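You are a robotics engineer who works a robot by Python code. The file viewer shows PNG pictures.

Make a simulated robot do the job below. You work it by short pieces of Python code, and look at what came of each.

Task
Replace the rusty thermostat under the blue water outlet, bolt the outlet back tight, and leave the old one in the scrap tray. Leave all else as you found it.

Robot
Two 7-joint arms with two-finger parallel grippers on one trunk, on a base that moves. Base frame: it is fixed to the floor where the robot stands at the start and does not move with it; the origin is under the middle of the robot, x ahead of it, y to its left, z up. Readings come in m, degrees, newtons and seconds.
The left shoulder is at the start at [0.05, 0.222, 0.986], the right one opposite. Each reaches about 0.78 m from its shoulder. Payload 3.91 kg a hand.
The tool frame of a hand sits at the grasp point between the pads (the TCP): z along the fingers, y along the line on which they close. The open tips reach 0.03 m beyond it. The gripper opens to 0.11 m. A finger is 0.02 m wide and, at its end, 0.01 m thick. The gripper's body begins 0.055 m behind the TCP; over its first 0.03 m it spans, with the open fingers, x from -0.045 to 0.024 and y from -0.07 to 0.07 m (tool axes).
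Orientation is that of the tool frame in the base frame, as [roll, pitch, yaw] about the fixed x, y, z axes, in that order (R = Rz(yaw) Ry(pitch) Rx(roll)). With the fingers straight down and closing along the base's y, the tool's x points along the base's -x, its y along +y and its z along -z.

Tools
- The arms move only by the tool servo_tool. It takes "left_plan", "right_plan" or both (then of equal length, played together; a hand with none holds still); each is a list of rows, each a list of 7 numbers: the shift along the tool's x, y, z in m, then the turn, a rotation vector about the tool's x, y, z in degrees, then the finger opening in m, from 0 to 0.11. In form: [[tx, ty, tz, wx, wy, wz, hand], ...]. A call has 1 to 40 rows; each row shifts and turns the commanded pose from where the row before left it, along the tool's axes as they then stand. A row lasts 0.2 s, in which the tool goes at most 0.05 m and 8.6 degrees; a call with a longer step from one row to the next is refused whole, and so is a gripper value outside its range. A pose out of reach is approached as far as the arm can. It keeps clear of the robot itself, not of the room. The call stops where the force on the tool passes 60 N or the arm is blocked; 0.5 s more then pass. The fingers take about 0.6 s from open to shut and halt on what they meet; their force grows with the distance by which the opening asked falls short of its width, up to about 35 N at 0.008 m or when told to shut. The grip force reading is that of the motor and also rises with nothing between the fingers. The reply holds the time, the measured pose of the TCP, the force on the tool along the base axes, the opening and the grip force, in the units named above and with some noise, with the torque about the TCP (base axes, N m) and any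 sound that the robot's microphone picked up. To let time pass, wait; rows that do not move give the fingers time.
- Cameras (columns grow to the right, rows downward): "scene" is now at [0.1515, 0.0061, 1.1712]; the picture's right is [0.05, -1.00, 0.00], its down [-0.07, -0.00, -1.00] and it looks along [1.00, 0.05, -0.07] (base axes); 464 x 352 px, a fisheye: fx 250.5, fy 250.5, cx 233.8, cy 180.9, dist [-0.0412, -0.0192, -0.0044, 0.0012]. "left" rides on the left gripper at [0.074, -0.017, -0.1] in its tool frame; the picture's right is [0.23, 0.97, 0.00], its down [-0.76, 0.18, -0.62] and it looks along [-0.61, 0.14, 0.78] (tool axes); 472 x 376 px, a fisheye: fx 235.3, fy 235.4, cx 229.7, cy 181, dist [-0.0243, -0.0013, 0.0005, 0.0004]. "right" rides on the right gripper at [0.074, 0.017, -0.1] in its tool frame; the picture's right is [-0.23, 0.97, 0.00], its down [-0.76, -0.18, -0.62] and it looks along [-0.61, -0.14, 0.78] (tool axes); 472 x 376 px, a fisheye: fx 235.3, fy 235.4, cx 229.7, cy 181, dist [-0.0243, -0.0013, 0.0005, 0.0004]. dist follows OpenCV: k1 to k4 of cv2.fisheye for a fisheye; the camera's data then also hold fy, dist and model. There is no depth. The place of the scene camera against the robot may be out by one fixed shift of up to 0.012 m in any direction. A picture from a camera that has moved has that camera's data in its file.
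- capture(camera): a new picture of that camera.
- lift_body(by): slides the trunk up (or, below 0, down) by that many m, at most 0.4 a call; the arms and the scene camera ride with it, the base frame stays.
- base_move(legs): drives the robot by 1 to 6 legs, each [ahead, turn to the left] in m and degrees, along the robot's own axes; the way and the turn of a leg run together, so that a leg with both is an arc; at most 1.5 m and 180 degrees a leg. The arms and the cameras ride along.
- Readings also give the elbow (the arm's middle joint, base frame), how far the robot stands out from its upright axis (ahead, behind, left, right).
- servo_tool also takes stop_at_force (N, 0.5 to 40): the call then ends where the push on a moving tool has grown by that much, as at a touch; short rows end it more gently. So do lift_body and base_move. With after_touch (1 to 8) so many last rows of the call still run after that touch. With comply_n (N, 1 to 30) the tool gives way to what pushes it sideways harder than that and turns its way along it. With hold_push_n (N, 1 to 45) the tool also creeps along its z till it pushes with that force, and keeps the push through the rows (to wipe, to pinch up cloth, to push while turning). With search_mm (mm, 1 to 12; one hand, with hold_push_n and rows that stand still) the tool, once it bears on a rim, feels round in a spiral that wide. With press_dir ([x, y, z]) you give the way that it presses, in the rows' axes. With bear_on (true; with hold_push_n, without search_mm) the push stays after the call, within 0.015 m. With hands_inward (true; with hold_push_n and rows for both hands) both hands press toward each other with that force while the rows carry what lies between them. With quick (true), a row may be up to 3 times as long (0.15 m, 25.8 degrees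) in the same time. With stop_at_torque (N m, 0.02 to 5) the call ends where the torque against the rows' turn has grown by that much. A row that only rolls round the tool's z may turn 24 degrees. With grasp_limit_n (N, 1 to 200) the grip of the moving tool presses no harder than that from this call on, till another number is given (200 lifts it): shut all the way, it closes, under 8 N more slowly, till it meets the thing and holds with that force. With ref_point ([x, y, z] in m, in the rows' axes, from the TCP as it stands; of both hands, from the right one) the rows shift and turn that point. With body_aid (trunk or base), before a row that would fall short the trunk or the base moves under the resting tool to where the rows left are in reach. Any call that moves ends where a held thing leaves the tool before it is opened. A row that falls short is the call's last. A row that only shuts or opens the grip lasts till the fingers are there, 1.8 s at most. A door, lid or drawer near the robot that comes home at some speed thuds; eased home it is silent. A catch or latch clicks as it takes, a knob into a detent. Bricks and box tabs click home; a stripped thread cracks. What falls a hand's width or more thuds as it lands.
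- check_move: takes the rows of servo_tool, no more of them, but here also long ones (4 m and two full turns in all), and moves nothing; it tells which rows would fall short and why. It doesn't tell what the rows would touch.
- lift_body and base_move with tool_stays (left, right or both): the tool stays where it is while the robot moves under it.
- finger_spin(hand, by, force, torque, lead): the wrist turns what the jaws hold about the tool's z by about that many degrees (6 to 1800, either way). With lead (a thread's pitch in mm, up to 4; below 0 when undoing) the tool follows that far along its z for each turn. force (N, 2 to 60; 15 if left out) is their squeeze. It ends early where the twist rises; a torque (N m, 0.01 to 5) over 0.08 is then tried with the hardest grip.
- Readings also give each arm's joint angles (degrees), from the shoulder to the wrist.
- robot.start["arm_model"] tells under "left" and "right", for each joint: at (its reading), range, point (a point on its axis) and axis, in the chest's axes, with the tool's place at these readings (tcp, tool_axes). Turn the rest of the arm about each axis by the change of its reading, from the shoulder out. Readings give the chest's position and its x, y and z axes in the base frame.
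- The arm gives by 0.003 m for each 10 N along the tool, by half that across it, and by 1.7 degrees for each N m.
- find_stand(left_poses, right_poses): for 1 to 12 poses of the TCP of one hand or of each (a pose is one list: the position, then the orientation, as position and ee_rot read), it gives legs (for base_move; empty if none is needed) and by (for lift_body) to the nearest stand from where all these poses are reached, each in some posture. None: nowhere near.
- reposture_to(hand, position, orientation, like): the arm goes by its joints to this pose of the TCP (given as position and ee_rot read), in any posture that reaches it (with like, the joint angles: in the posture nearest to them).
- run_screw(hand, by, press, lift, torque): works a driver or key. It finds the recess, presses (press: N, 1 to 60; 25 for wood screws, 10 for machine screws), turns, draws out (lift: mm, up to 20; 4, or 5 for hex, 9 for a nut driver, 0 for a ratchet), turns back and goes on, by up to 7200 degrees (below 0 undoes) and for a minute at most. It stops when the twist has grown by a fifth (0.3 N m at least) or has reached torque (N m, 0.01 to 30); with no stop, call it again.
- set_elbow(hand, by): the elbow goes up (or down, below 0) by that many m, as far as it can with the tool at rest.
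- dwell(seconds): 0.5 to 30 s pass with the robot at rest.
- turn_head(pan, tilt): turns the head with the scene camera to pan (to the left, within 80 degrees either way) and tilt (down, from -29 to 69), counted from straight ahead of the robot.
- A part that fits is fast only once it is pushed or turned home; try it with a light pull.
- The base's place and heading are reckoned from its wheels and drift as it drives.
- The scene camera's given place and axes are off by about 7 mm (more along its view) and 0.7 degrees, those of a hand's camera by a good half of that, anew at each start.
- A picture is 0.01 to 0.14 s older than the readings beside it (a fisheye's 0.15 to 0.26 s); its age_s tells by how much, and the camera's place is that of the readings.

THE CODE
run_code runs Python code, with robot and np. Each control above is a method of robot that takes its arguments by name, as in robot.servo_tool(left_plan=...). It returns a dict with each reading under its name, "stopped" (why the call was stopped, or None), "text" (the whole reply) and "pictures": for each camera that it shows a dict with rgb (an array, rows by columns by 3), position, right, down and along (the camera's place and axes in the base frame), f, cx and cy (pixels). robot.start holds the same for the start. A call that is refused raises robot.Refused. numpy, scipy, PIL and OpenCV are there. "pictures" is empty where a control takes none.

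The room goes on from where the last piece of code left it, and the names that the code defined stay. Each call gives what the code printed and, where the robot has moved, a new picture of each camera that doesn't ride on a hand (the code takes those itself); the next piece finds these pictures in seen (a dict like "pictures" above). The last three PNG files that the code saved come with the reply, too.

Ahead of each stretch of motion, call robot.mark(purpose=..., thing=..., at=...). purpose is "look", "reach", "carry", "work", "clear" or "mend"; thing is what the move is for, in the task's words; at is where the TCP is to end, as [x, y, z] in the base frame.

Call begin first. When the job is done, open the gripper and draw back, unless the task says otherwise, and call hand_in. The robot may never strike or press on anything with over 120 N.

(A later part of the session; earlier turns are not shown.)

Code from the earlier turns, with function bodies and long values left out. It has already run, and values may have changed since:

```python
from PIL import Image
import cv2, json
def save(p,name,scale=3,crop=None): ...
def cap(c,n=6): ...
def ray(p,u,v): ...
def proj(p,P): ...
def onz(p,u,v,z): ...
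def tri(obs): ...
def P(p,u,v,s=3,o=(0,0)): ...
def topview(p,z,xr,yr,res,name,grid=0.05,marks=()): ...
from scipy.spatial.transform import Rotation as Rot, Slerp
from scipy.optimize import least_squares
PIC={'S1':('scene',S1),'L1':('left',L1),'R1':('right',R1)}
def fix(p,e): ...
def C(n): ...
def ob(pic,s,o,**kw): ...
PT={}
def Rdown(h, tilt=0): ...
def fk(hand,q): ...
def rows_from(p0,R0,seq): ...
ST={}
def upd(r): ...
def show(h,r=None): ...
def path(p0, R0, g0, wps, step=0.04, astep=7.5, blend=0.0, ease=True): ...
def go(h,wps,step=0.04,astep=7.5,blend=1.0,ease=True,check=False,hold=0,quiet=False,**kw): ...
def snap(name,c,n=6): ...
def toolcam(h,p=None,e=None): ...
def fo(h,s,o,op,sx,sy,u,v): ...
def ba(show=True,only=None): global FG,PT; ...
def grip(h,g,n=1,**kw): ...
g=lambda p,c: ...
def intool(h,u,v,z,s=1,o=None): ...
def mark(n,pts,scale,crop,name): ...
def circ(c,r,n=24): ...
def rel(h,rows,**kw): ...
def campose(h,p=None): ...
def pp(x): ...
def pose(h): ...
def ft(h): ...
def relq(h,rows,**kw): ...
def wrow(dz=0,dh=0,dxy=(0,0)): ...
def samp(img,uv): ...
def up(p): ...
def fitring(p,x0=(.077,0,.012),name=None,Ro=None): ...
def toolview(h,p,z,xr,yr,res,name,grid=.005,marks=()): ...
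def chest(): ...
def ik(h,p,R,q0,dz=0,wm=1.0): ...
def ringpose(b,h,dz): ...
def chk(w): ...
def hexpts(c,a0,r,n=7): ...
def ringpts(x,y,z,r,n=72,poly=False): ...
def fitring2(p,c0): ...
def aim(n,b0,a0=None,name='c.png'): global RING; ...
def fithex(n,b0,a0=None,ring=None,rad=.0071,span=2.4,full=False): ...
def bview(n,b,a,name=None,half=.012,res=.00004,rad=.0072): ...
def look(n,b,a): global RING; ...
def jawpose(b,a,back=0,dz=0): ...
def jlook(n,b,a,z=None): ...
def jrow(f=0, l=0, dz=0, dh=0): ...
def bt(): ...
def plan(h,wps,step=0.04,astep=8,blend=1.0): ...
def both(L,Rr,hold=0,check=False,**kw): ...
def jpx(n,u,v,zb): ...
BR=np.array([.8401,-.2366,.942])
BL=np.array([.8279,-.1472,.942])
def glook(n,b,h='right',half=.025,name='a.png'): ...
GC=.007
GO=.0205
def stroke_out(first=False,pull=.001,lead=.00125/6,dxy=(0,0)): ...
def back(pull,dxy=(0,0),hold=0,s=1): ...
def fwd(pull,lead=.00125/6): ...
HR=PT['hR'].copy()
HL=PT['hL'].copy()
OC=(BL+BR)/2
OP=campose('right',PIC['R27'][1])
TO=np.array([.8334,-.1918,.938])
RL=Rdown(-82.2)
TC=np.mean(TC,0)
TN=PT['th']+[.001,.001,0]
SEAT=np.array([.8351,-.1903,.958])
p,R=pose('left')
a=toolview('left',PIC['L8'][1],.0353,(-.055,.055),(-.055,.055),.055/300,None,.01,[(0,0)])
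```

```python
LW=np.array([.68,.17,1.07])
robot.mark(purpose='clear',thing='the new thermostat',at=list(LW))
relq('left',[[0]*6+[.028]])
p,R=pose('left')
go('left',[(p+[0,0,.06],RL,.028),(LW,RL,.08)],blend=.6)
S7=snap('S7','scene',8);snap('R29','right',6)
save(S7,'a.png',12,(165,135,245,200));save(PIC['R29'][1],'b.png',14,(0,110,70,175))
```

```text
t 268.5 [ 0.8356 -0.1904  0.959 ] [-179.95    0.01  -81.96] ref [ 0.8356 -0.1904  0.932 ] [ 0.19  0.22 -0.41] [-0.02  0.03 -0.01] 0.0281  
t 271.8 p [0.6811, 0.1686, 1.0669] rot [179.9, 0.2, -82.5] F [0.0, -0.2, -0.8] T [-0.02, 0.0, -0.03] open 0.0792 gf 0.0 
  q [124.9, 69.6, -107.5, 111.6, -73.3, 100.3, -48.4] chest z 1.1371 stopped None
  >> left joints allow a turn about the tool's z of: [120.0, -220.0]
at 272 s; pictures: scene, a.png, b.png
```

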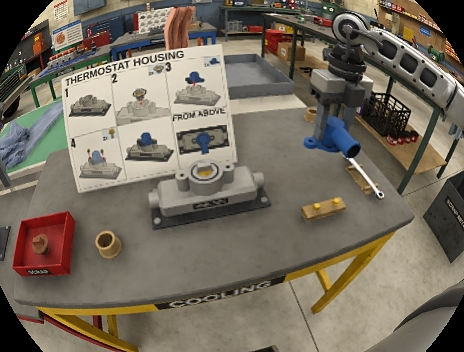

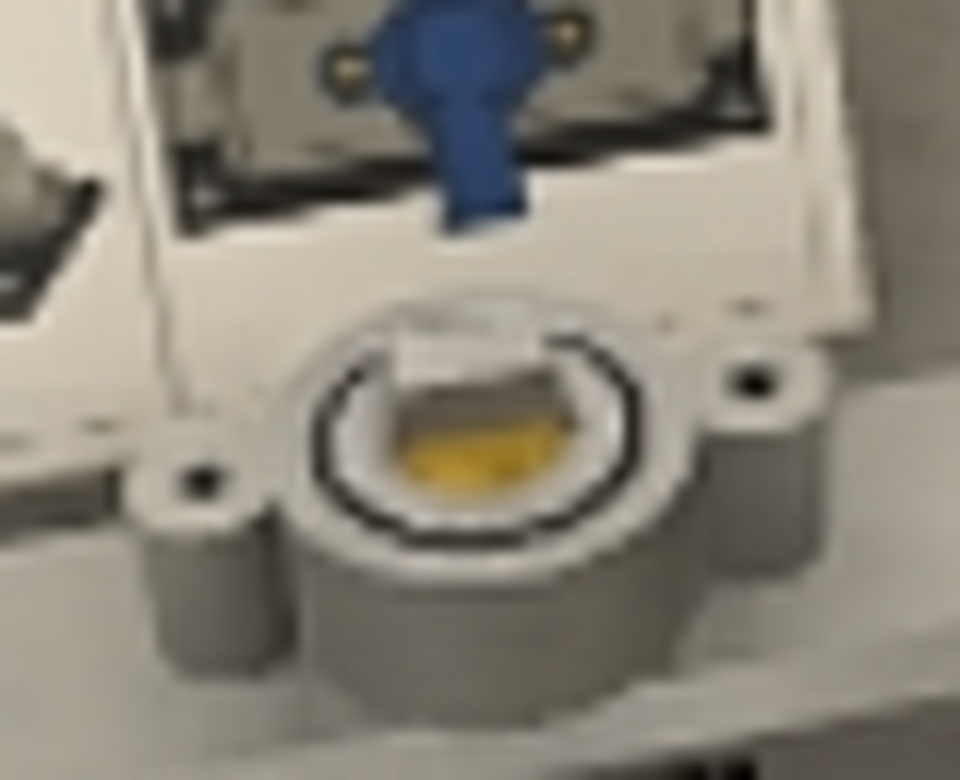

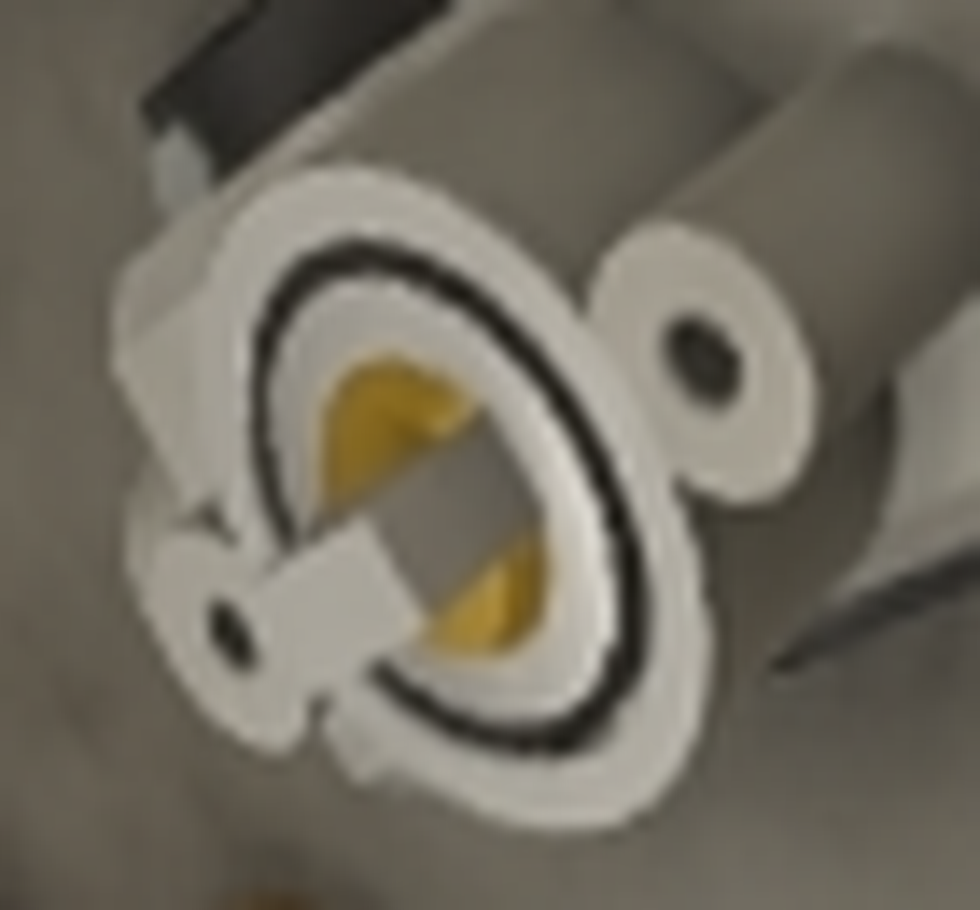

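```python
OPp=np.array([.8322,-.1927,.9697]);OPR=OP[1]
robot.mark(purpose='carry',thing='the blue water outlet, back onto the housing',at=list(OPp))
go('right',[(OPp+[0,0,.05],OPR),(OPp+[0,0,.02],OPR),(OPp+[0,0,.004],OPR)],blend=.5,step=.028,hold=3)
def track(A,B,uv,w=9,s=8):
    g=lambda p:cv2.resize(cv2.cvtColor(p['rgb'],cv2.COLOR_RGB2GRAY),None,fx=4,fy=4,interpolation=cv2.INTER_CUBIC)
    a,b=g(A),g(B);u,v=int(round(uv[0]*4+1.5)),int(round(uv[1]*4+1.5));W=w*4;S=s*4
    m=cv2.matchTemplate(b[v-W-S:v+W+S,u-W-S:u+W+S],a[v-W:v+W,u-W:u+W],cv2.TM_CCOEFF_NORMED);_,sc,_,l=cv2.minMaxLoc(m)
    return np.array(uv)+(np.array(l)-S)/4,sc
FE=[((1010,117),.852),((330,278),.852),((985,170),.888),((358,325),.888),((1075,225),.87),((322,385),.87),((850,275),.892),((512,347),.892)]
def offset(n,ref='R27'):
    A=PIC[ref][1];B=PIC[n][1];p0,R0=campose('right',A);p1,R1_=campose('right',B)
    X=[];U=[]
    for (u,v),z in FE:
        uv=(u/3-.5,v/3-.5);u2,sc=track(A,B,uv)
        if sc>.85: X.append(onz(C(ref),*uv,z));U.append(u2)
    X=np.array(X);U=np.array(U);tc=toolcam('right')
    def res(x):
        R=Rot.from_rotvec(x[3:])*R1_
        return np.concatenate([((proj(tc,R.inv().apply(X-p0-x[:3]))-U)/.2).ravel(),x[3:]/np.radians([.08,.08,.3])])
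    s=least_squares(res,np.zeros(6),x_scale=1e-3);R=Rot.from_rotvec(s.x[3:])*R1_
    print(len(X),'offset mm',s.x[:3]*1e3,'rot',np.degrees((R*R0.inv()).as_rotvec()).round(2),'rms',np.sqrt(np.mean(s.fun[:-3]**2))*.2,'reading',(p1-p0)*1e3)
    return s.x[:3],np.degrees((R*R0.inv()).as_rotvec())
glook('R30',[OC[0],OC[1],.938],half=.065);off,rot=offset('R30')
```

```text
t 275.0 p [0.8346, -0.1943, 0.9741] rot [179.9, 0.1, 7.8] F [-1.2, 0.0, -2.7] T [0.0, -0.04, 0.02] open 0.0514 gf 34.9 
  q [90.9, 20.0, -86.2, 83.6, -89.6, 94.3, 63.4] chest z 1.1371 stopped None
  >> left_mean force: [-0.15, -0.14, -0.17]
  >> right_mean force: [0.08, 0.05, -3.22]
  >> right joints allow a turn about the tool's z of: [110.0, -230.0]
tcp [ 0.8329 -0.1929  0.9738] [179.8  -0.    7.8]
8 offset mm [-0.0008 -0.2998  3.4856] rot [-0.05 -0.08 -0.05] rms 0.15741956443103183 reading [ 1.4922 -0.1655  4.2503]
at 275 s; pictures: scene, a.png
```

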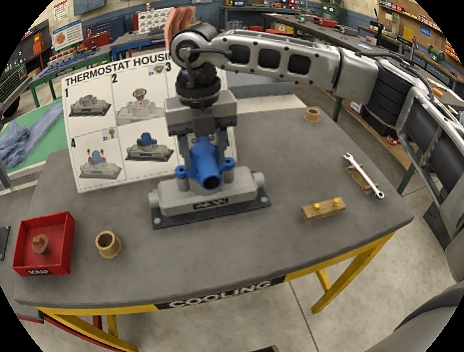

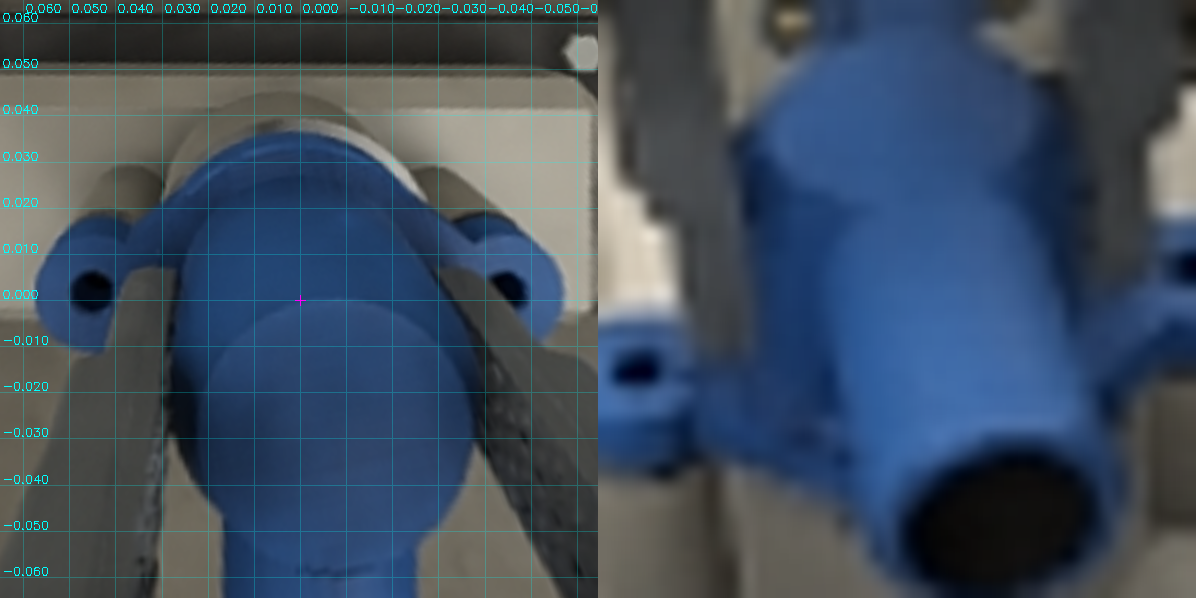

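```python
relq('right',[wrow(-.002,0,(0,.0003)),wrow(-.002),wrow(-.0012)]+[[0]*6]*3)
glook('R31',[OC[0],OC[1],.934],half=.065);off,rot=offset('R31')
for uv in ((893,372),(470,450)): print(track(PIC['R27'][1],PIC['R31'][1],(uv[0]/3,uv[1]/3),8,4),np.array(uv)/3)
print(track(PIC['R26'][1],PIC['R27'][1],(905/3,365/3),7,4),905/3,365/3);offset('R26')
```

```text
t 276.3 [ 0.8326 -0.1914  0.97  ] [179.96   0.1    7.82] ref [ 0.8325 -0.1914  0.943 ] [ 0.66  0.29 -1.25] [-0.   -0.06 -0.  ] 0.0514  
tcp [ 0.8326 -0.1914  0.97  ] [180.    0.1   7.8]
8 offset mm [-0.2945 -0.2187  0.0946] rot [ 0.05  0.04 -0.09] rms 0.1188906451779914 reading [1.1963 1.298  0.4923]
(array([297.6667, 124.    ]), 0.9964619278907776) [297.6667 124.    ]
(array([156.6667, 150.    ]), 0.9986421465873718) [156.6667 150.    ]
(array([297.6667, 125.6667]), -0.03250718116760254) 301.6666666666667 121.66666666666667
8 offset mm [ 0.2715 -0.3244 -0.1344] rot [ 0.   -0.01  0.01] rms 0.09903482797706314 reading [ 0.0243 -0.0721 -0.1165]
at 276 s; pictures: scene, a.png
```

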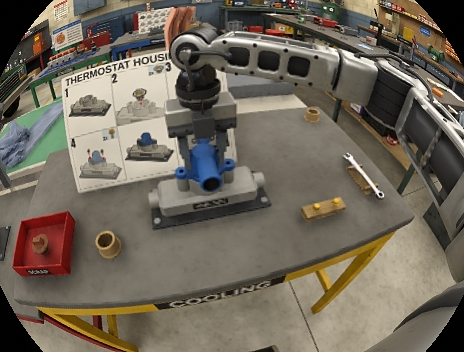

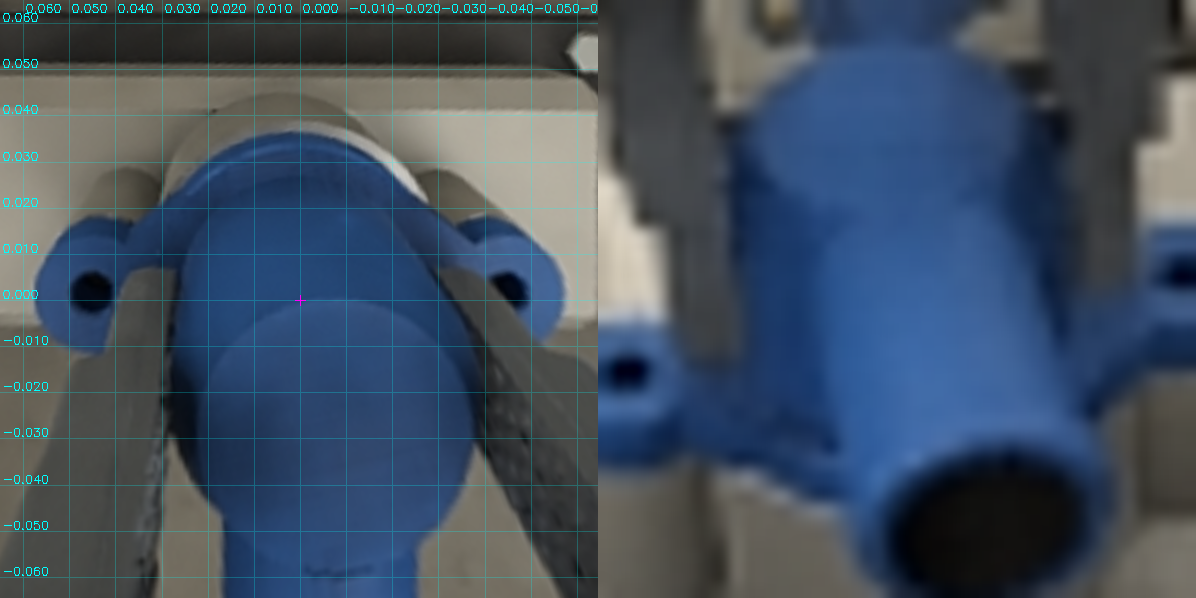

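```python
robot.mark(purpose='clear',thing='the blue water outlet',at=list(OPp+[0,0,.06]))
relq('right',[[0]*6+[.068]]*2);snap('R32','right',6);offset('R32')
for uv in ((905,365),(470,450),(690,262)): print(track(PIC['R27'][1],PIC['R32'][1],(uv[0]/3,uv[1]/3),6,4),np.array(uv)/3)
PL=np.array([.7626,-.4090,.8935]);PR=np.array([.7695,-.4587,.8935])
robot.mark(purpose='reach',thing='the left bolt, in the bolt block',at=list(PL))
p,R=pose('right')
go('right',[(p+[0,0,.055],R,.068),([.79,-.33,1.02],Rdown(55),.04),(PL+[0,0,.05],Rdown(95),GO),(PL+[0,0,.01],Rdown(98),GO)],hold=3,blend=.5,astep=8)
glook('R33',HL+[0,0,.014])
```

```text
t 277.5 [ 0.8324 -0.1914  0.9701] [179.95   0.09   7.86] ref [ 0.8324 -0.1914  0.9431] [-0.17 -0.04  0.55] [-0.01 -0.   -0.02] 0.0682  
8 offset mm [-0.2615 -0.1994  0.2662] rot [ 0.06  0.04 -0.02] rms 0.12796729991441555 reading [1.0255 1.3223 0.5649]
(array([305.6667, 117.6667]), 0.48411881923675537) [301.6667 121.6667]
(array([154.4167, 150.5   ]), 0.9206878542900085) [156.6667 150.    ]
(array([229.75  ,  87.0833]), 0.9887435436248779) [230.      87.3333]
t 281.4 p [0.763, -0.4095, 0.9015] rot [-179.9, 0.1, 98.2] F [0.6, -0.2, 0.8] T [0.0, 0.03, 0.01] open 0.0211 gf 0.0 
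  q [77.7, 64.1, -84.6, 117.5, -97.4, 87.5, -37.4] chest z 1.1371 stopped None
  >> left_mean force: [-0.25, -0.24, 0.22]
  >> right_mean force: [-0.21, -0.01, 0.32]
  >> right joints allow a turn about the tool's z of: [210.0, -130.0]
tcp [ 0.7613 -0.4097  0.903 ] [179.9   0.   98.2]
at 281 s; pictures: scene, a.png
```

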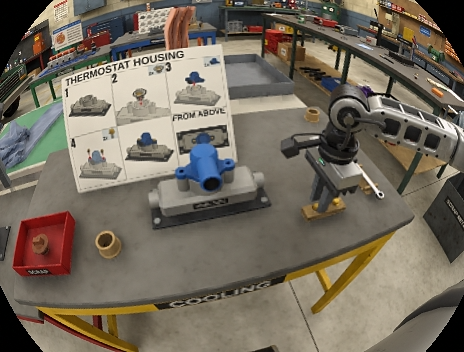

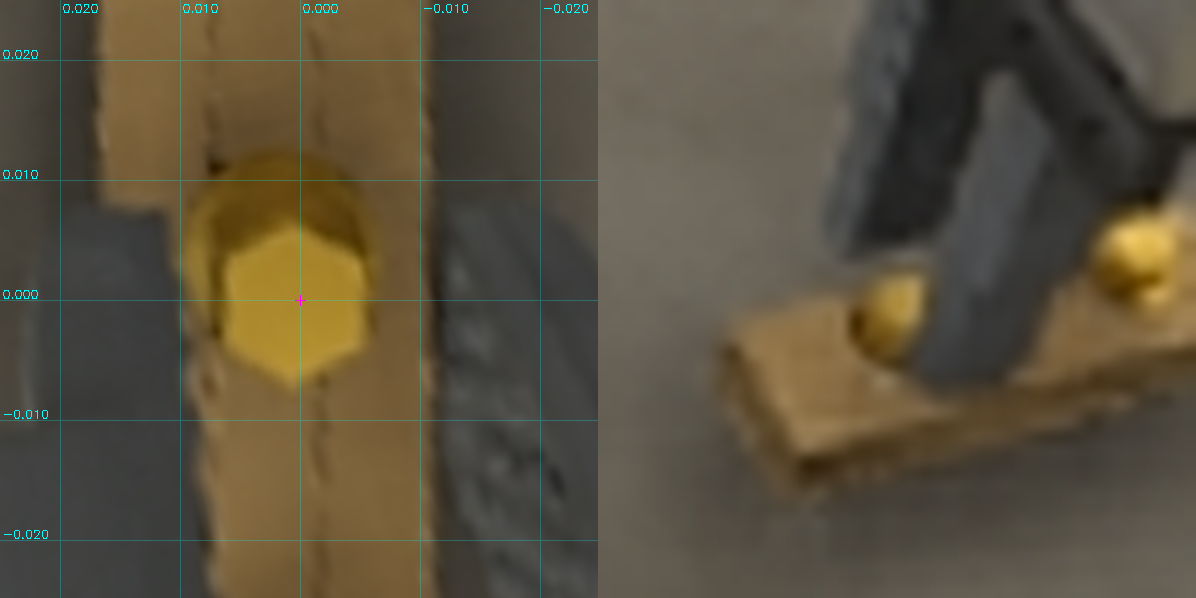

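```python
relq('right',[[-.0004,.0005,.003,0,0,0],[0,0,.0043,0,0,0],[0,0,.002,0,0,0]])
relq('right',[[0]*6+[.006]]);assert .0105<ST['right_opening']<.0132
robot.mark(purpose='carry',thing='the left bolt, into the outlet',at=list(BL+[0,0,.03]))
p,R=pose('right');EZ=.9335
go('right',[(p+[0,0,.04],R),([.80,-.29,1.045],Rdown(112)),([BL[0],BL[1]+.002,1.05],Rdown(128)),([BL[0],BL[1],1.01],Rdown(128)),([BL[0],BL[1],.990],Rdown(128))],hold=3,blend=.5)
glook('R34',[BL[0],BL[1],EZ])
```

```text
t 282.3 [ 0.7635 -0.41    0.8934] [179.98   0.03  98.19] ref [ 0.7635 -0.41    0.8664] [-0.76  0.39  0.4 ] [-0.02 -0.   -0.05] 0.0211  
t 283.4 [ 0.7633 -0.4099  0.8933] [179.96   0.02  98.19] ref [ 0.7633 -0.4099  0.8663] [-0.03 -0.03 -0.22] [-0.    0.02  0.  ] 0.0121  
t 286.7 p [0.8296, -0.1478, 0.9891] rot [179.8, 0.0, 127.9] F [0.3, 0.1, -0.7] T [0.01, 0.01, 0.0] open 0.0121 gf 21.6 
  q [93.4, 12.1, -86.8, 77.3, -87.7, 94.4, -55.0] chest z 1.1372 stopped None
  >> left_mean force: [0.13, -0.05, -0.13]
  >> right_mean force: [0.15, 0.12, 0.02]
  >> right joints allow a turn about the tool's z of: [230.0, -110.0]
tcp [ 0.8287 -0.1482  0.9893] [179.7  -0.1 127.9]
at 287 s; pictures: scene, a.png
```

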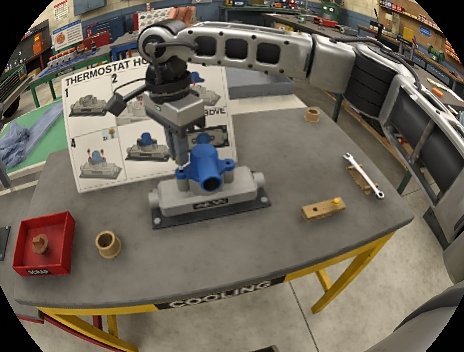

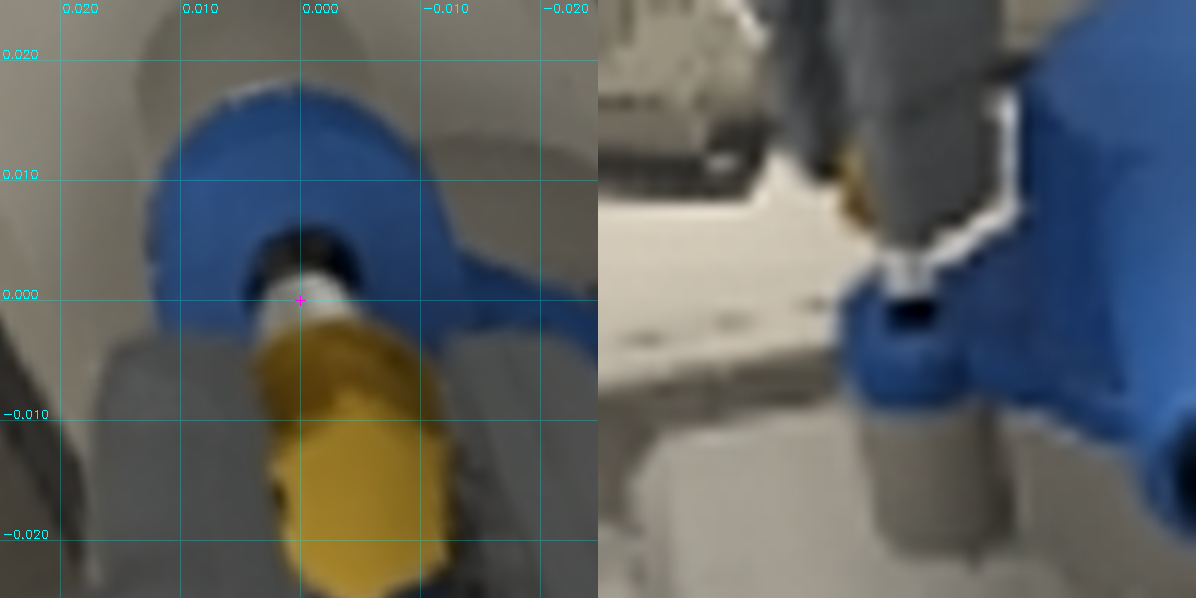

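```python
r=relq('right',[[.0013,-.0001,.0015,0,0,0]]+[[0,0,.0015,0,0,0]]*3+[[0,0,.003,0,0,0]]*3+[[0,0,.0012,0,0,0]]*2+[[0]*6]*2,stop_at_force=6)
glook('R35',[BL[0],BL[1],EZ])
```

```text
t 289.1 [ 0.8271 -0.1475  0.9714] [-179.8    -0.01  127.79] ref [ 0.827  -0.1475  0.9444] [-1.1  -0.82  0.06] [ 0.09 -0.07  0.01] 0.0121  
tcp [ 0.8271 -0.1475  0.9714] [-179.8   -0.   127.8]
at 289 s; pictures: scene, a.png
```

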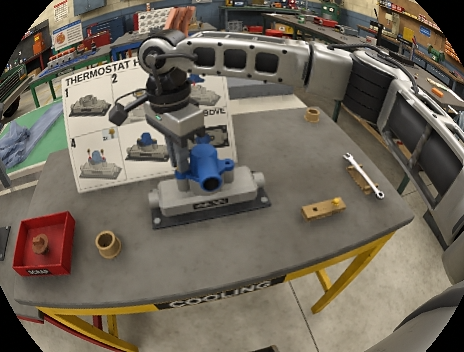

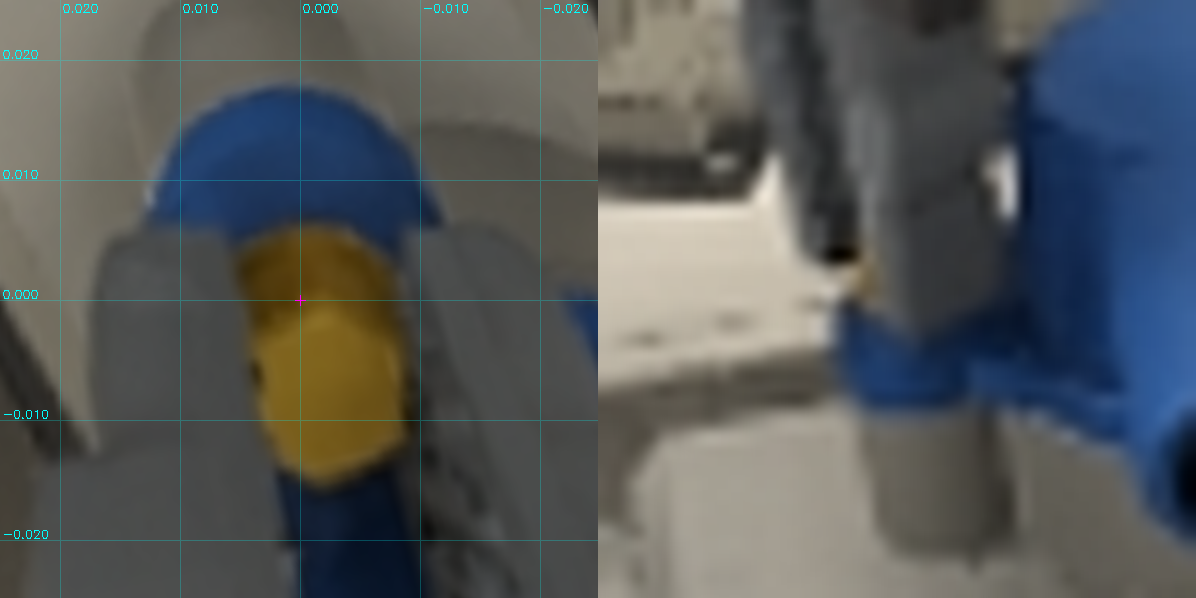

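```python
robot.mark(purpose='work',thing='the left bolt of the outlet',at=list(BL+[0,0,.025]))
LEAD=.00125/6
def cw(dz): return [[0,0,dz/3,0,0,20,GC]]*3
def regrip(dz): return [[0]*6+[GO]]+[[0,0,dz/3,0,0,-a,GO] for a in (16,23,21)]+[[0]*6+[GC]]
GC=.006
relq('right',[[-.0001,-.0001,.0015,0,0,0],[0]*6]);
relq('right',cw(LEAD))
```

```text
t 289.6 [ 0.8271 -0.1475  0.9714] [-179.86   -0.02  127.78] ref [ 0.827  -0.1475  0.9444] [-0.66 -0.13  0.3 ] [ 0.05  0.02 -0.01] 0.0121  
t 290.6 [ 0.8282 -0.1475  0.972 ] [-179.78   -0.13   67.74] ref [ 0.8281 -0.1474  0.945 ] [-0.23  0.2  -2.4 ] [ 0.01 -0.03 -0.02] 0.0121
at 291 s; pictures: scene
```

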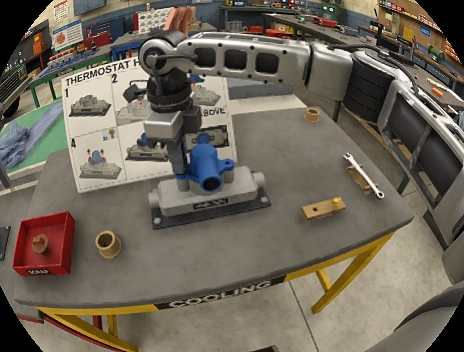

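```python
relq('right',(regrip(-.001)+cw(.001+LEAD))*2)
relq('right',regrip(-.001)+cw(LEAD)+[[0,0,-.002,0,0,0,GC]]+[[0]*6+[GC]]*2);NS=4
glook('R35',[BL[0],BL[1],EZ])
```

```text
t 295.9 [ 0.8269 -0.1458  0.9712] [-179.89   -0.17   67.84] ref [ 0.8269 -0.1457  0.9442] [ 0.07  0.94 -2.5 ] [ 0.   -0.02 -0.03] 0.0122  
t 299.0 [ 0.8268 -0.1459  0.971 ] [-179.87   -0.06   67.87] ref [ 0.8268 -0.1459  0.944 ] [ 0.42 -0.31  5.23] [0.   0.01 0.01] 0.0122  
tcp [ 0.8268 -0.1459  0.971 ] [-179.9   -0.1   67.9]
at 299 s; pictures: scene, a.png
```

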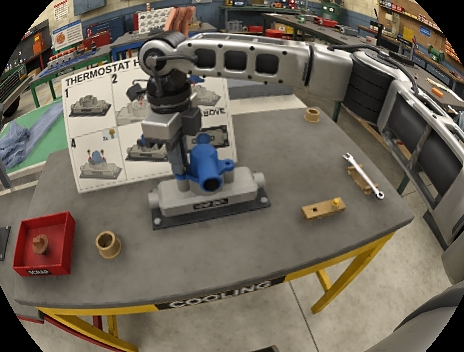

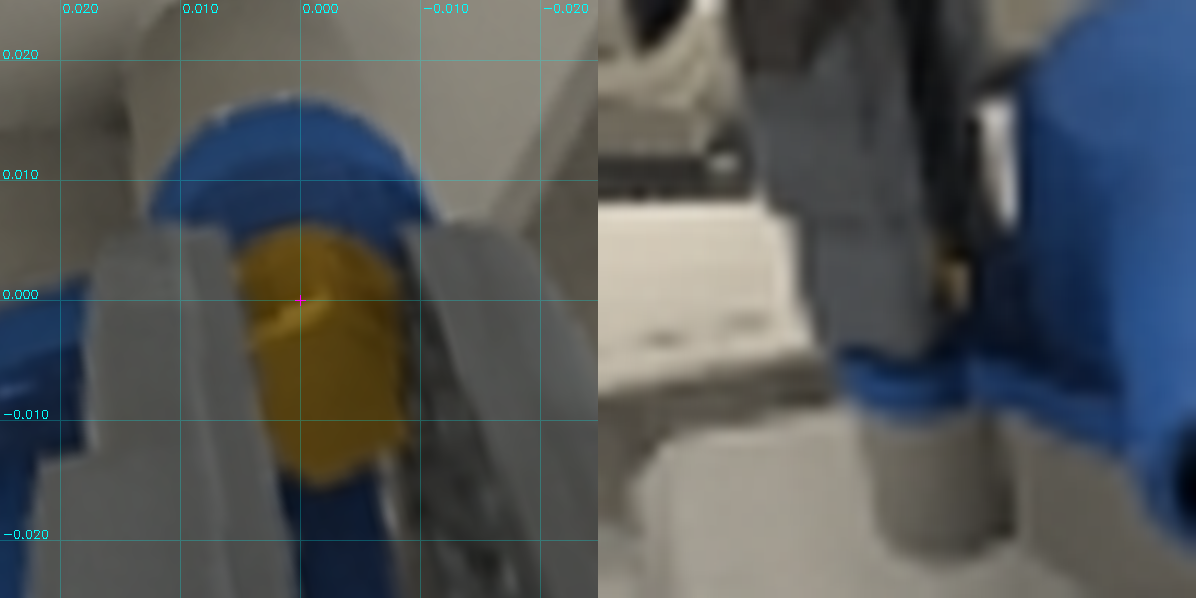

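```python
relq('right',regrip(.002)+cw(LEAD)+(regrip(0)+cw(LEAD))*4);NS+=5
for k in range(3):
    assert np.linalg.norm(ft('right')[0])<9 and .0105<ST['right_opening']<.013 and abs(ft('right')[1][2])<.12
    relq('right',(regrip(0)+cw(LEAD))*4);NS+=4
while NS<28:
    relq('right',regrip(0))
    r=relq('right',cw(LEAD),stop_at_torque=.12);NS+=1
    if r['stopped'] or abs(ft('right')[1][2])>.12: break
print(NS);show('right');glook('R35',BL)
```

```text
t 311.7 [ 0.8272 -0.1479  0.9689] [179.79  -0.06  67.7 ] ref [ 0.8273 -0.148   0.9419] [-0.25  0.97  0.6 ] [-0.03 -0.01 -0.01] 0.0129  
t 321.9 [ 0.8278 -0.1483  0.9682] [-179.95   -0.21   67.6 ] ref [ 0.8278 -0.1482  0.9412] [ 0.41  0.7  -2.9 ] [-0.03  0.02 -0.03] 0.0121  
t 331.6 [ 0.8279 -0.1477  0.9664] [179.93  -0.04  67.58] ref [ 0.828  -0.1477  0.9394] [-0.15  0.17 -2.6 ] [-0.01  0.   -0.  ] 0.0121  
t 341.6 [ 0.829  -0.1474  0.9648] [-179.99   -0.19   67.76] ref [ 0.829  -0.1473  0.9378] [ 1.99  0.37 -0.49] [-0.01  0.05 -0.04] 0.0154  
t 343.6 [ 0.8276 -0.148   0.9646] [179.91  -0.07 128.08] ref [ 0.8276 -0.148   0.9376] [-0.47 -0.37 -0.2 ] [-0.02 -0.    0.05] 0.0154  
t 344.6 [ 0.8261 -0.1489  0.9642] [179.89  -0.15  67.87] ref [ 0.8261 -0.1488  0.9372] [-0.25 -0.87  0.7 ] [ 0.02 -0.03 -0.01] 0.0154  
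t 346.6 [ 0.8278 -0.1484  0.9664] [179.88  -0.08 128.02] ref [ 0.8278 -0.1484  0.9394] [ 0.18 -0.24 -0.1 ] [0.   0.01 0.03] 0.0154  
t 347.7 [ 0.8282 -0.148   0.9652] [179.86   0.    67.58] ref [ 0.8283 -0.148   0.9382] [ 0.42  1.02 -1.  ] [ 0.02 -0.01 -0.03] 0.0154  
t 349.8 [ 0.8275 -0.1473  0.9641] [-179.86   -0.26  128.14] ref [ 0.8274 -0.1472  0.9371] [-0.72  1.72 -0.11] [ 0.01  0.02 -0.  ] 0.0154  
t 350.8 [ 0.8282 -0.149   0.9652] [-179.84   -0.29   67.75] ref [ 0.8282 -0.1488  0.9382] [ 0.01 -0.22  0.4 ] [-0.    0.    0.01] 0.0154  
t 352.8 [ 0.8276 -0.1475  0.9643] [-179.92   -0.22  128.08] ref [ 0.8275 -0.1474  0.9373] [-0.03 -0.28 -0.4 ] [-0.02  0.02 -0.03] 0.0154  
t 353.9 [ 0.8276 -0.1478  0.964 ] [-179.88   -0.31   67.69] ref [ 0.8276 -0.1477  0.937 ] [ 0.11 -0.26 -0.3 ] [-0.06  0.01 -0.04] 0.0154  
t 355.8 [ 0.8291 -0.147   0.9642] [179.95  -0.18 128.  ] ref [ 0.8291 -0.1469  0.9372] [0.5  0.01 0.2 ] [ 0.01  0.03 -0.01] 0.0154  
t 356.9 [ 0.8268 -0.1474  0.964 ] [-179.92   -0.22   88.73] ref [ 0.8268 -0.1473  0.937 ] [-1.18  0.63 -0.71] [ 0.01 -0.    0.05] 0.0154 stopped in row 3 (right hand): the torque grew by the amount asked; the commanded pose is now the measured one 
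26
t 356.9 p [0.8295, -0.1478, 0.9636] rot [-179.9, -0.1, 88.7] F [0.6, -1.2, 0.7] T [0.0, 0.01, -0.05] open 0.0154 gf 30.5 
  q [90.2, 12.1, -87.1, 77.7, -90.4, 92.8, -15.6] chest z 1.1376 stopped stopped in row 3 (right hand): the torque grew by the amount asked; the commanded pose is now the measured one
  >> right joints allow a turn about the tool's z of: [180.0, -150.0]
  >> stopped in row 3 (right hand): the torque grew by the amount asked; the commanded pose is now the measured one
tcp [ 0.8268 -0.1474  0.964 ] [-179.9   -0.2   88.7]
at 357 s; pictures: scene, a.png
```

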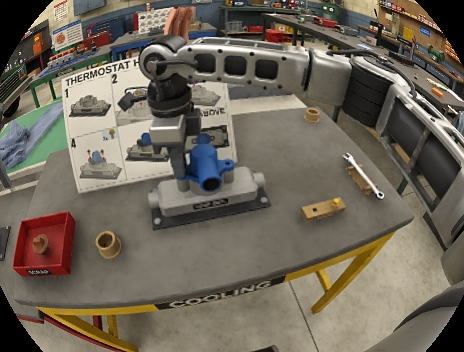

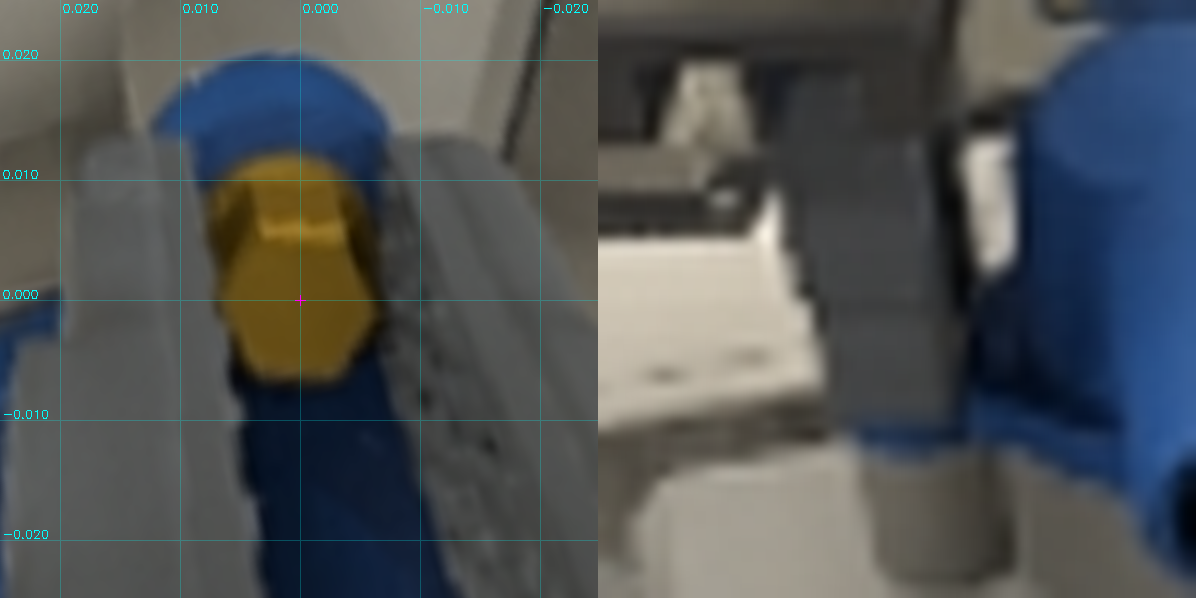

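```python
robot.mark(purpose='clear',thing='the left bolt of the outlet',at=list(BL+[0,0,.085]))
relq('right',[[0]*6+[.023]])
robot.mark(purpose='reach',thing='the right bolt, in the bolt block',at=list(PR))
p,R=pose('right')
go('right',[([p[0],p[1],1.03],R,.023),([.795,-.33,1.025],Rdown(95),.021),(PR+[0,0,.05],Rdown(98),.02),(PR+[0,0,.01],Rdown(98),.02)],hold=3,blend=.5)
glook('R36',HR+[0,0,.014])
```

```text
t 357.9 [ 0.8268 -0.1474  0.964 ] [-179.92   -0.22   88.73] ref [ 0.8268 -0.1473  0.937 ] [-0.26 -0.1   0.2 ] [ 0.03 -0.01  0.  ] 0.0234  
t 361.4 p [0.7701, -0.4594, 0.9037] rot [179.9, 0.1, 97.7] F [0.6, 0.0, 1.1] T [0.01, -0.01, 0.02] open 0.0202 gf 0.0 
  q [78.2, 71.3, -85.1, 115.2, -96.3, 85.9, -46.3] chest z 1.1376 stopped None
  >> left_mean force: [0.08, 0.37, 0.19]
  >> right_mean force: [-0.06, -0.05, -0.09]
  >> right joints allow a turn about the tool's z of: [210.0, -120.0]
tcp [ 0.769  -0.4591  0.9041] [179.9   0.2  97.8]
at 361 s; pictures: scene, a.png
```

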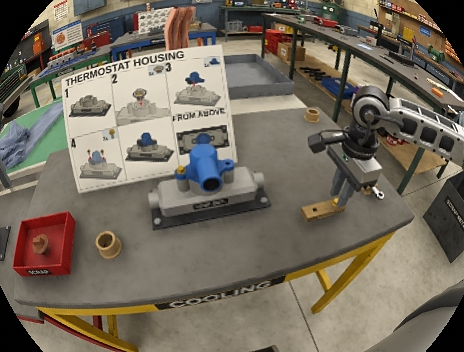

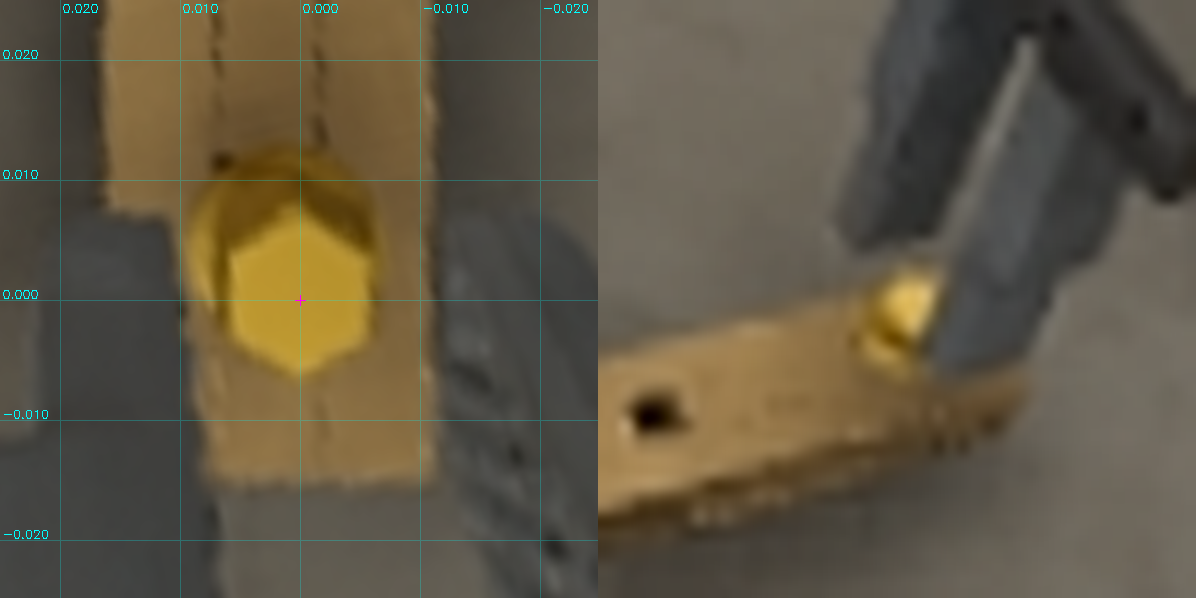

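```python
relq('right',[[.0002,0,.003,0,0,0],[0,0,.0048,0,0,0],[0,0,.002,0,0,0]])
relq('right',[[0]*6+[.006]]);assert .0105<ST['right_opening']<.0132
robot.mark(purpose='carry',thing='the right bolt, into the outlet',at=list(BR+[0,0,.03]))
p,R=pose('right')
go('right',[(p+[0,0,.04],R),([BR[0]-.003,BR[1]-.01,1.025],Rdown(69)),([BR[0],BR[1],1.005],Rdown(68)),([BR[0],BR[1],.991],Rdown(68))],hold=3,blend=.5)
glook('R37',[BR[0],BR[1],EZ])
```

```text
t 362.3 [ 0.7695 -0.4593  0.8937] [179.72   0.12  97.8 ] ref [ 0.7697 -0.4593  0.8667] [-0.07  0.5  -0.4 ] [0.01 0.01 0.02] 0.0202  
t 363.1 [ 0.7695 -0.4593  0.8936] [179.71   0.12  97.81] ref [ 0.7697 -0.4593  0.8666] [ 0.67  0.15 -0.12] [-0.    0.02  0.02] 0.0118  
t 365.8 p [0.8423, -0.2361, 0.9918] rot [-179.9, -0.3, 68.2] F [-0.6, 0.3, -0.6] T [0.0, -0.01, 0.0] open 0.0117 gf 21.2 
  q [91.2, 27.0, -83.5, 87.1, -89.2, 96.9, -0.4] chest z 1.1359 stopped None
  >> left_mean force: [0.21, -0.28, 0.17]
  >> right_mean force: [0.17, -0.14, -0.32]
  >> right joints allow a turn about the tool's z of: [170.0, -170.0]
tcp [ 0.8404 -0.2365  0.9912] [-180.    -0.2   68.2]
at 366 s; pictures: scene, a.png
```

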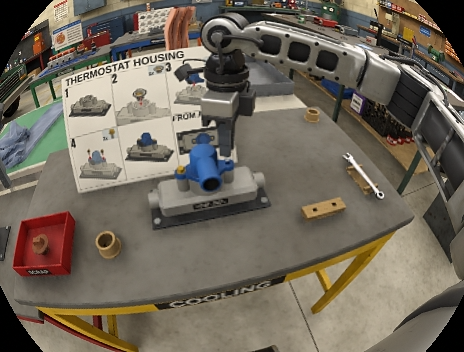

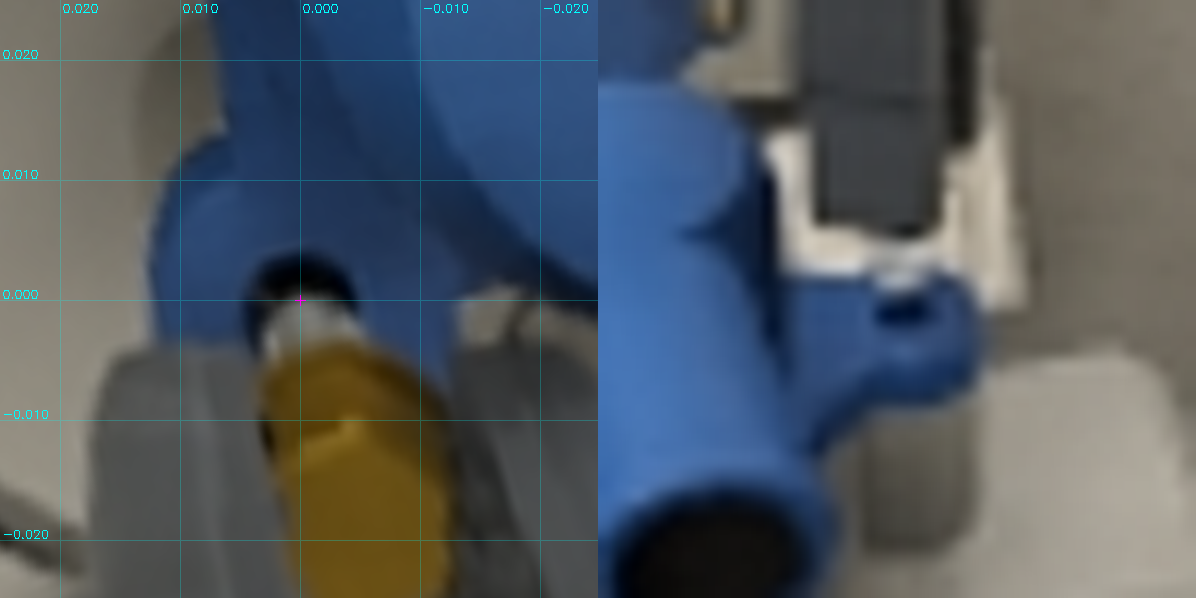

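```python
r=relq('right',[[0,.0001,.003,0,0,0]]+[[0,0,.0015,0,0,0]]*3+[[0,0,.003,0,0,0]]*3+[[0,0,.0016,0,0,0]]*2+[[0]*6],stop_at_force=6)
assert pose('right')[0][2]<.975
robot.mark(purpose='work',thing='the right bolt of the outlet',at=list(BR+[0,0,.025]))
relq('right',regrip(0)+cw(.001+LEAD)+(regrip(-.001)+cw(.001+LEAD))*2)
relq('right',regrip(-.001)+cw(LEAD)+[[0,0,-.002,0,0,0,GC]]+[[0]*6+[GC]]*2);NS=4
glook('R38',[BR[0],BR[1],EZ])
```

```text
t 368.0 [ 0.8402 -0.2368  0.9711] [179.99  -0.06  68.28] ref [ 0.8402 -0.2367  0.9441] [-1.3  -0.56  0.1 ] [-0.06 -0.02  0.03] 0.0117  
t 375.9 [ 0.8408 -0.2368  0.9704] [-179.78    0.01   68.  ] ref [ 0.8407 -0.2368  0.9434] [ 0.22  0.01 -2.3 ] [ 0.02 -0.03 -0.04] 0.0118  
t 379.0 [ 0.8396 -0.2367  0.9699] [-179.67   -0.08   67.99] ref [ 0.8395 -0.2366  0.9429] [ 0.17 -0.5   4.4 ] [-0.02 -0.01 -0.02] 0.0118  
tcp [ 0.8396 -0.2367  0.9699] [-179.7   -0.1   68. ]
at 379 s; pictures: scene, a.png
```

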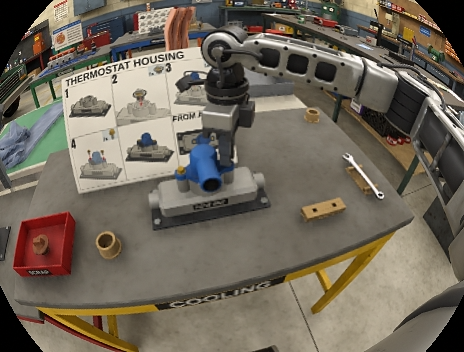

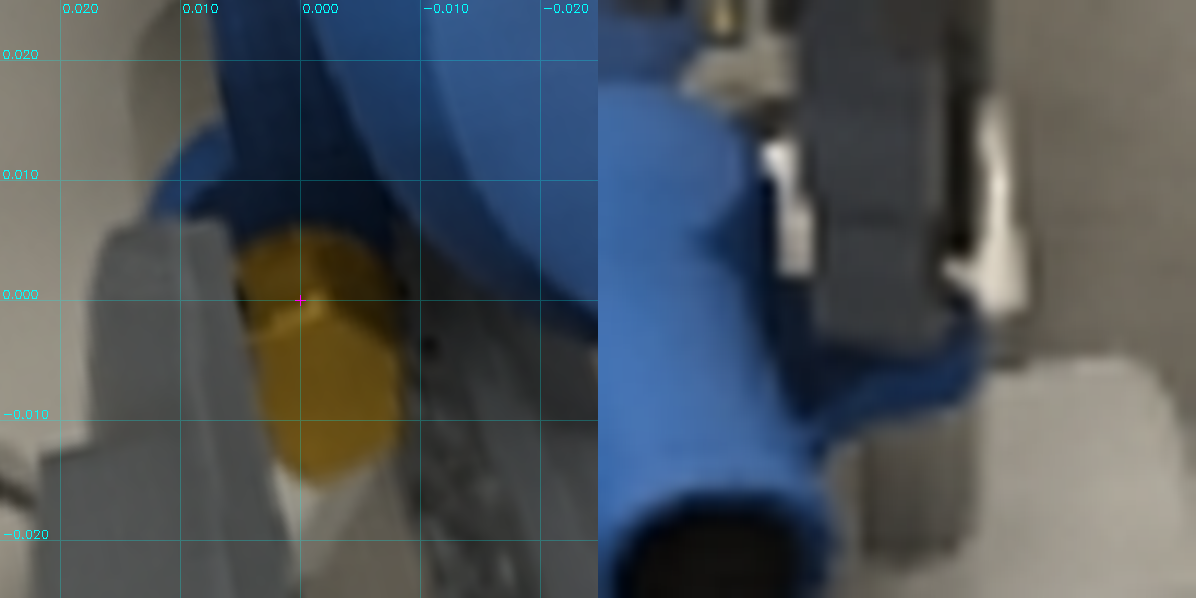

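```python
relq('right',regrip(.001)+cw(LEAD)+(regrip(0)+cw(LEAD))*4);NS+=5
def zc(): return float(np.clip(.7*(pose('right')[0][2]-max(.9722-NS*LEAD,.9672)),-.0015,.001))
for k in range(3):
    assert np.linalg.norm(ft('right')[0])<9 and .0105<ST['right_opening']<.0135 and abs(ft('right')[1][2])<.12
    relq('right',regrip(zc())+cw(LEAD)+(regrip(0)+cw(LEAD))*3);NS+=4
while NS<28:
    relq('right',regrip(zc()))
    r=relq('right',cw(LEAD),stop_at_torque=.16);NS+=1
    if r['stopped'] or abs(ft('right')[1][2])>.14: break
print(NS);show('right');glook('R38',BR)
```

```text
t 391.5 [ 0.8394 -0.2369  0.9695] [-179.77   -0.11   67.79] ref [ 0.8393 -0.2368  0.9425] [ 0.04  0.63 -0.5 ] [ 0.03 -0.06  0.  ] 0.0127  
t 401.3 [ 0.8395 -0.2365  0.9699] [-179.79    0.23   67.98] ref [ 0.8394 -0.2365  0.9429] [0.63 0.5  0.1 ] [-0.02  0.03 -0.03] 0.0135  
Traceback (most recent call last):
  File "code95", line 5, in <module>
    assert np.linalg.norm(ft('right')[0])<9 and .0105<ST['right_opening']<.0135 and abs(ft('right')[1][2])<.12
           ^^^^^^^^^^^^^^^^^^^^^^^^^^^^^^^^^^^^^^^^^^^^^^^^^^^^^^^^^^^^^^^^^^^^^^^^^^^^^^^^^^^^^^^^^^^^^^^^^^^
AssertionError
at 401 s; pictures: scene
```

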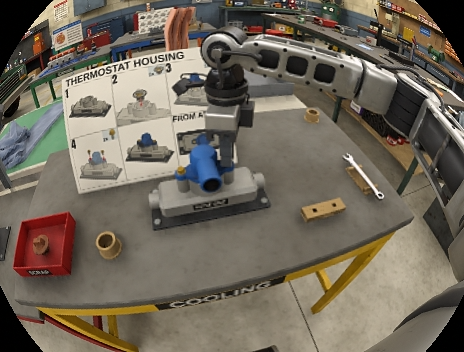

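```python
glook('R38',BR+[0,0,.002]);print(NS)
```

```text
tcp [ 0.8395 -0.2365  0.9699] [-179.8    0.2   68. ]
13
at 401 s; pictures: a.png
```

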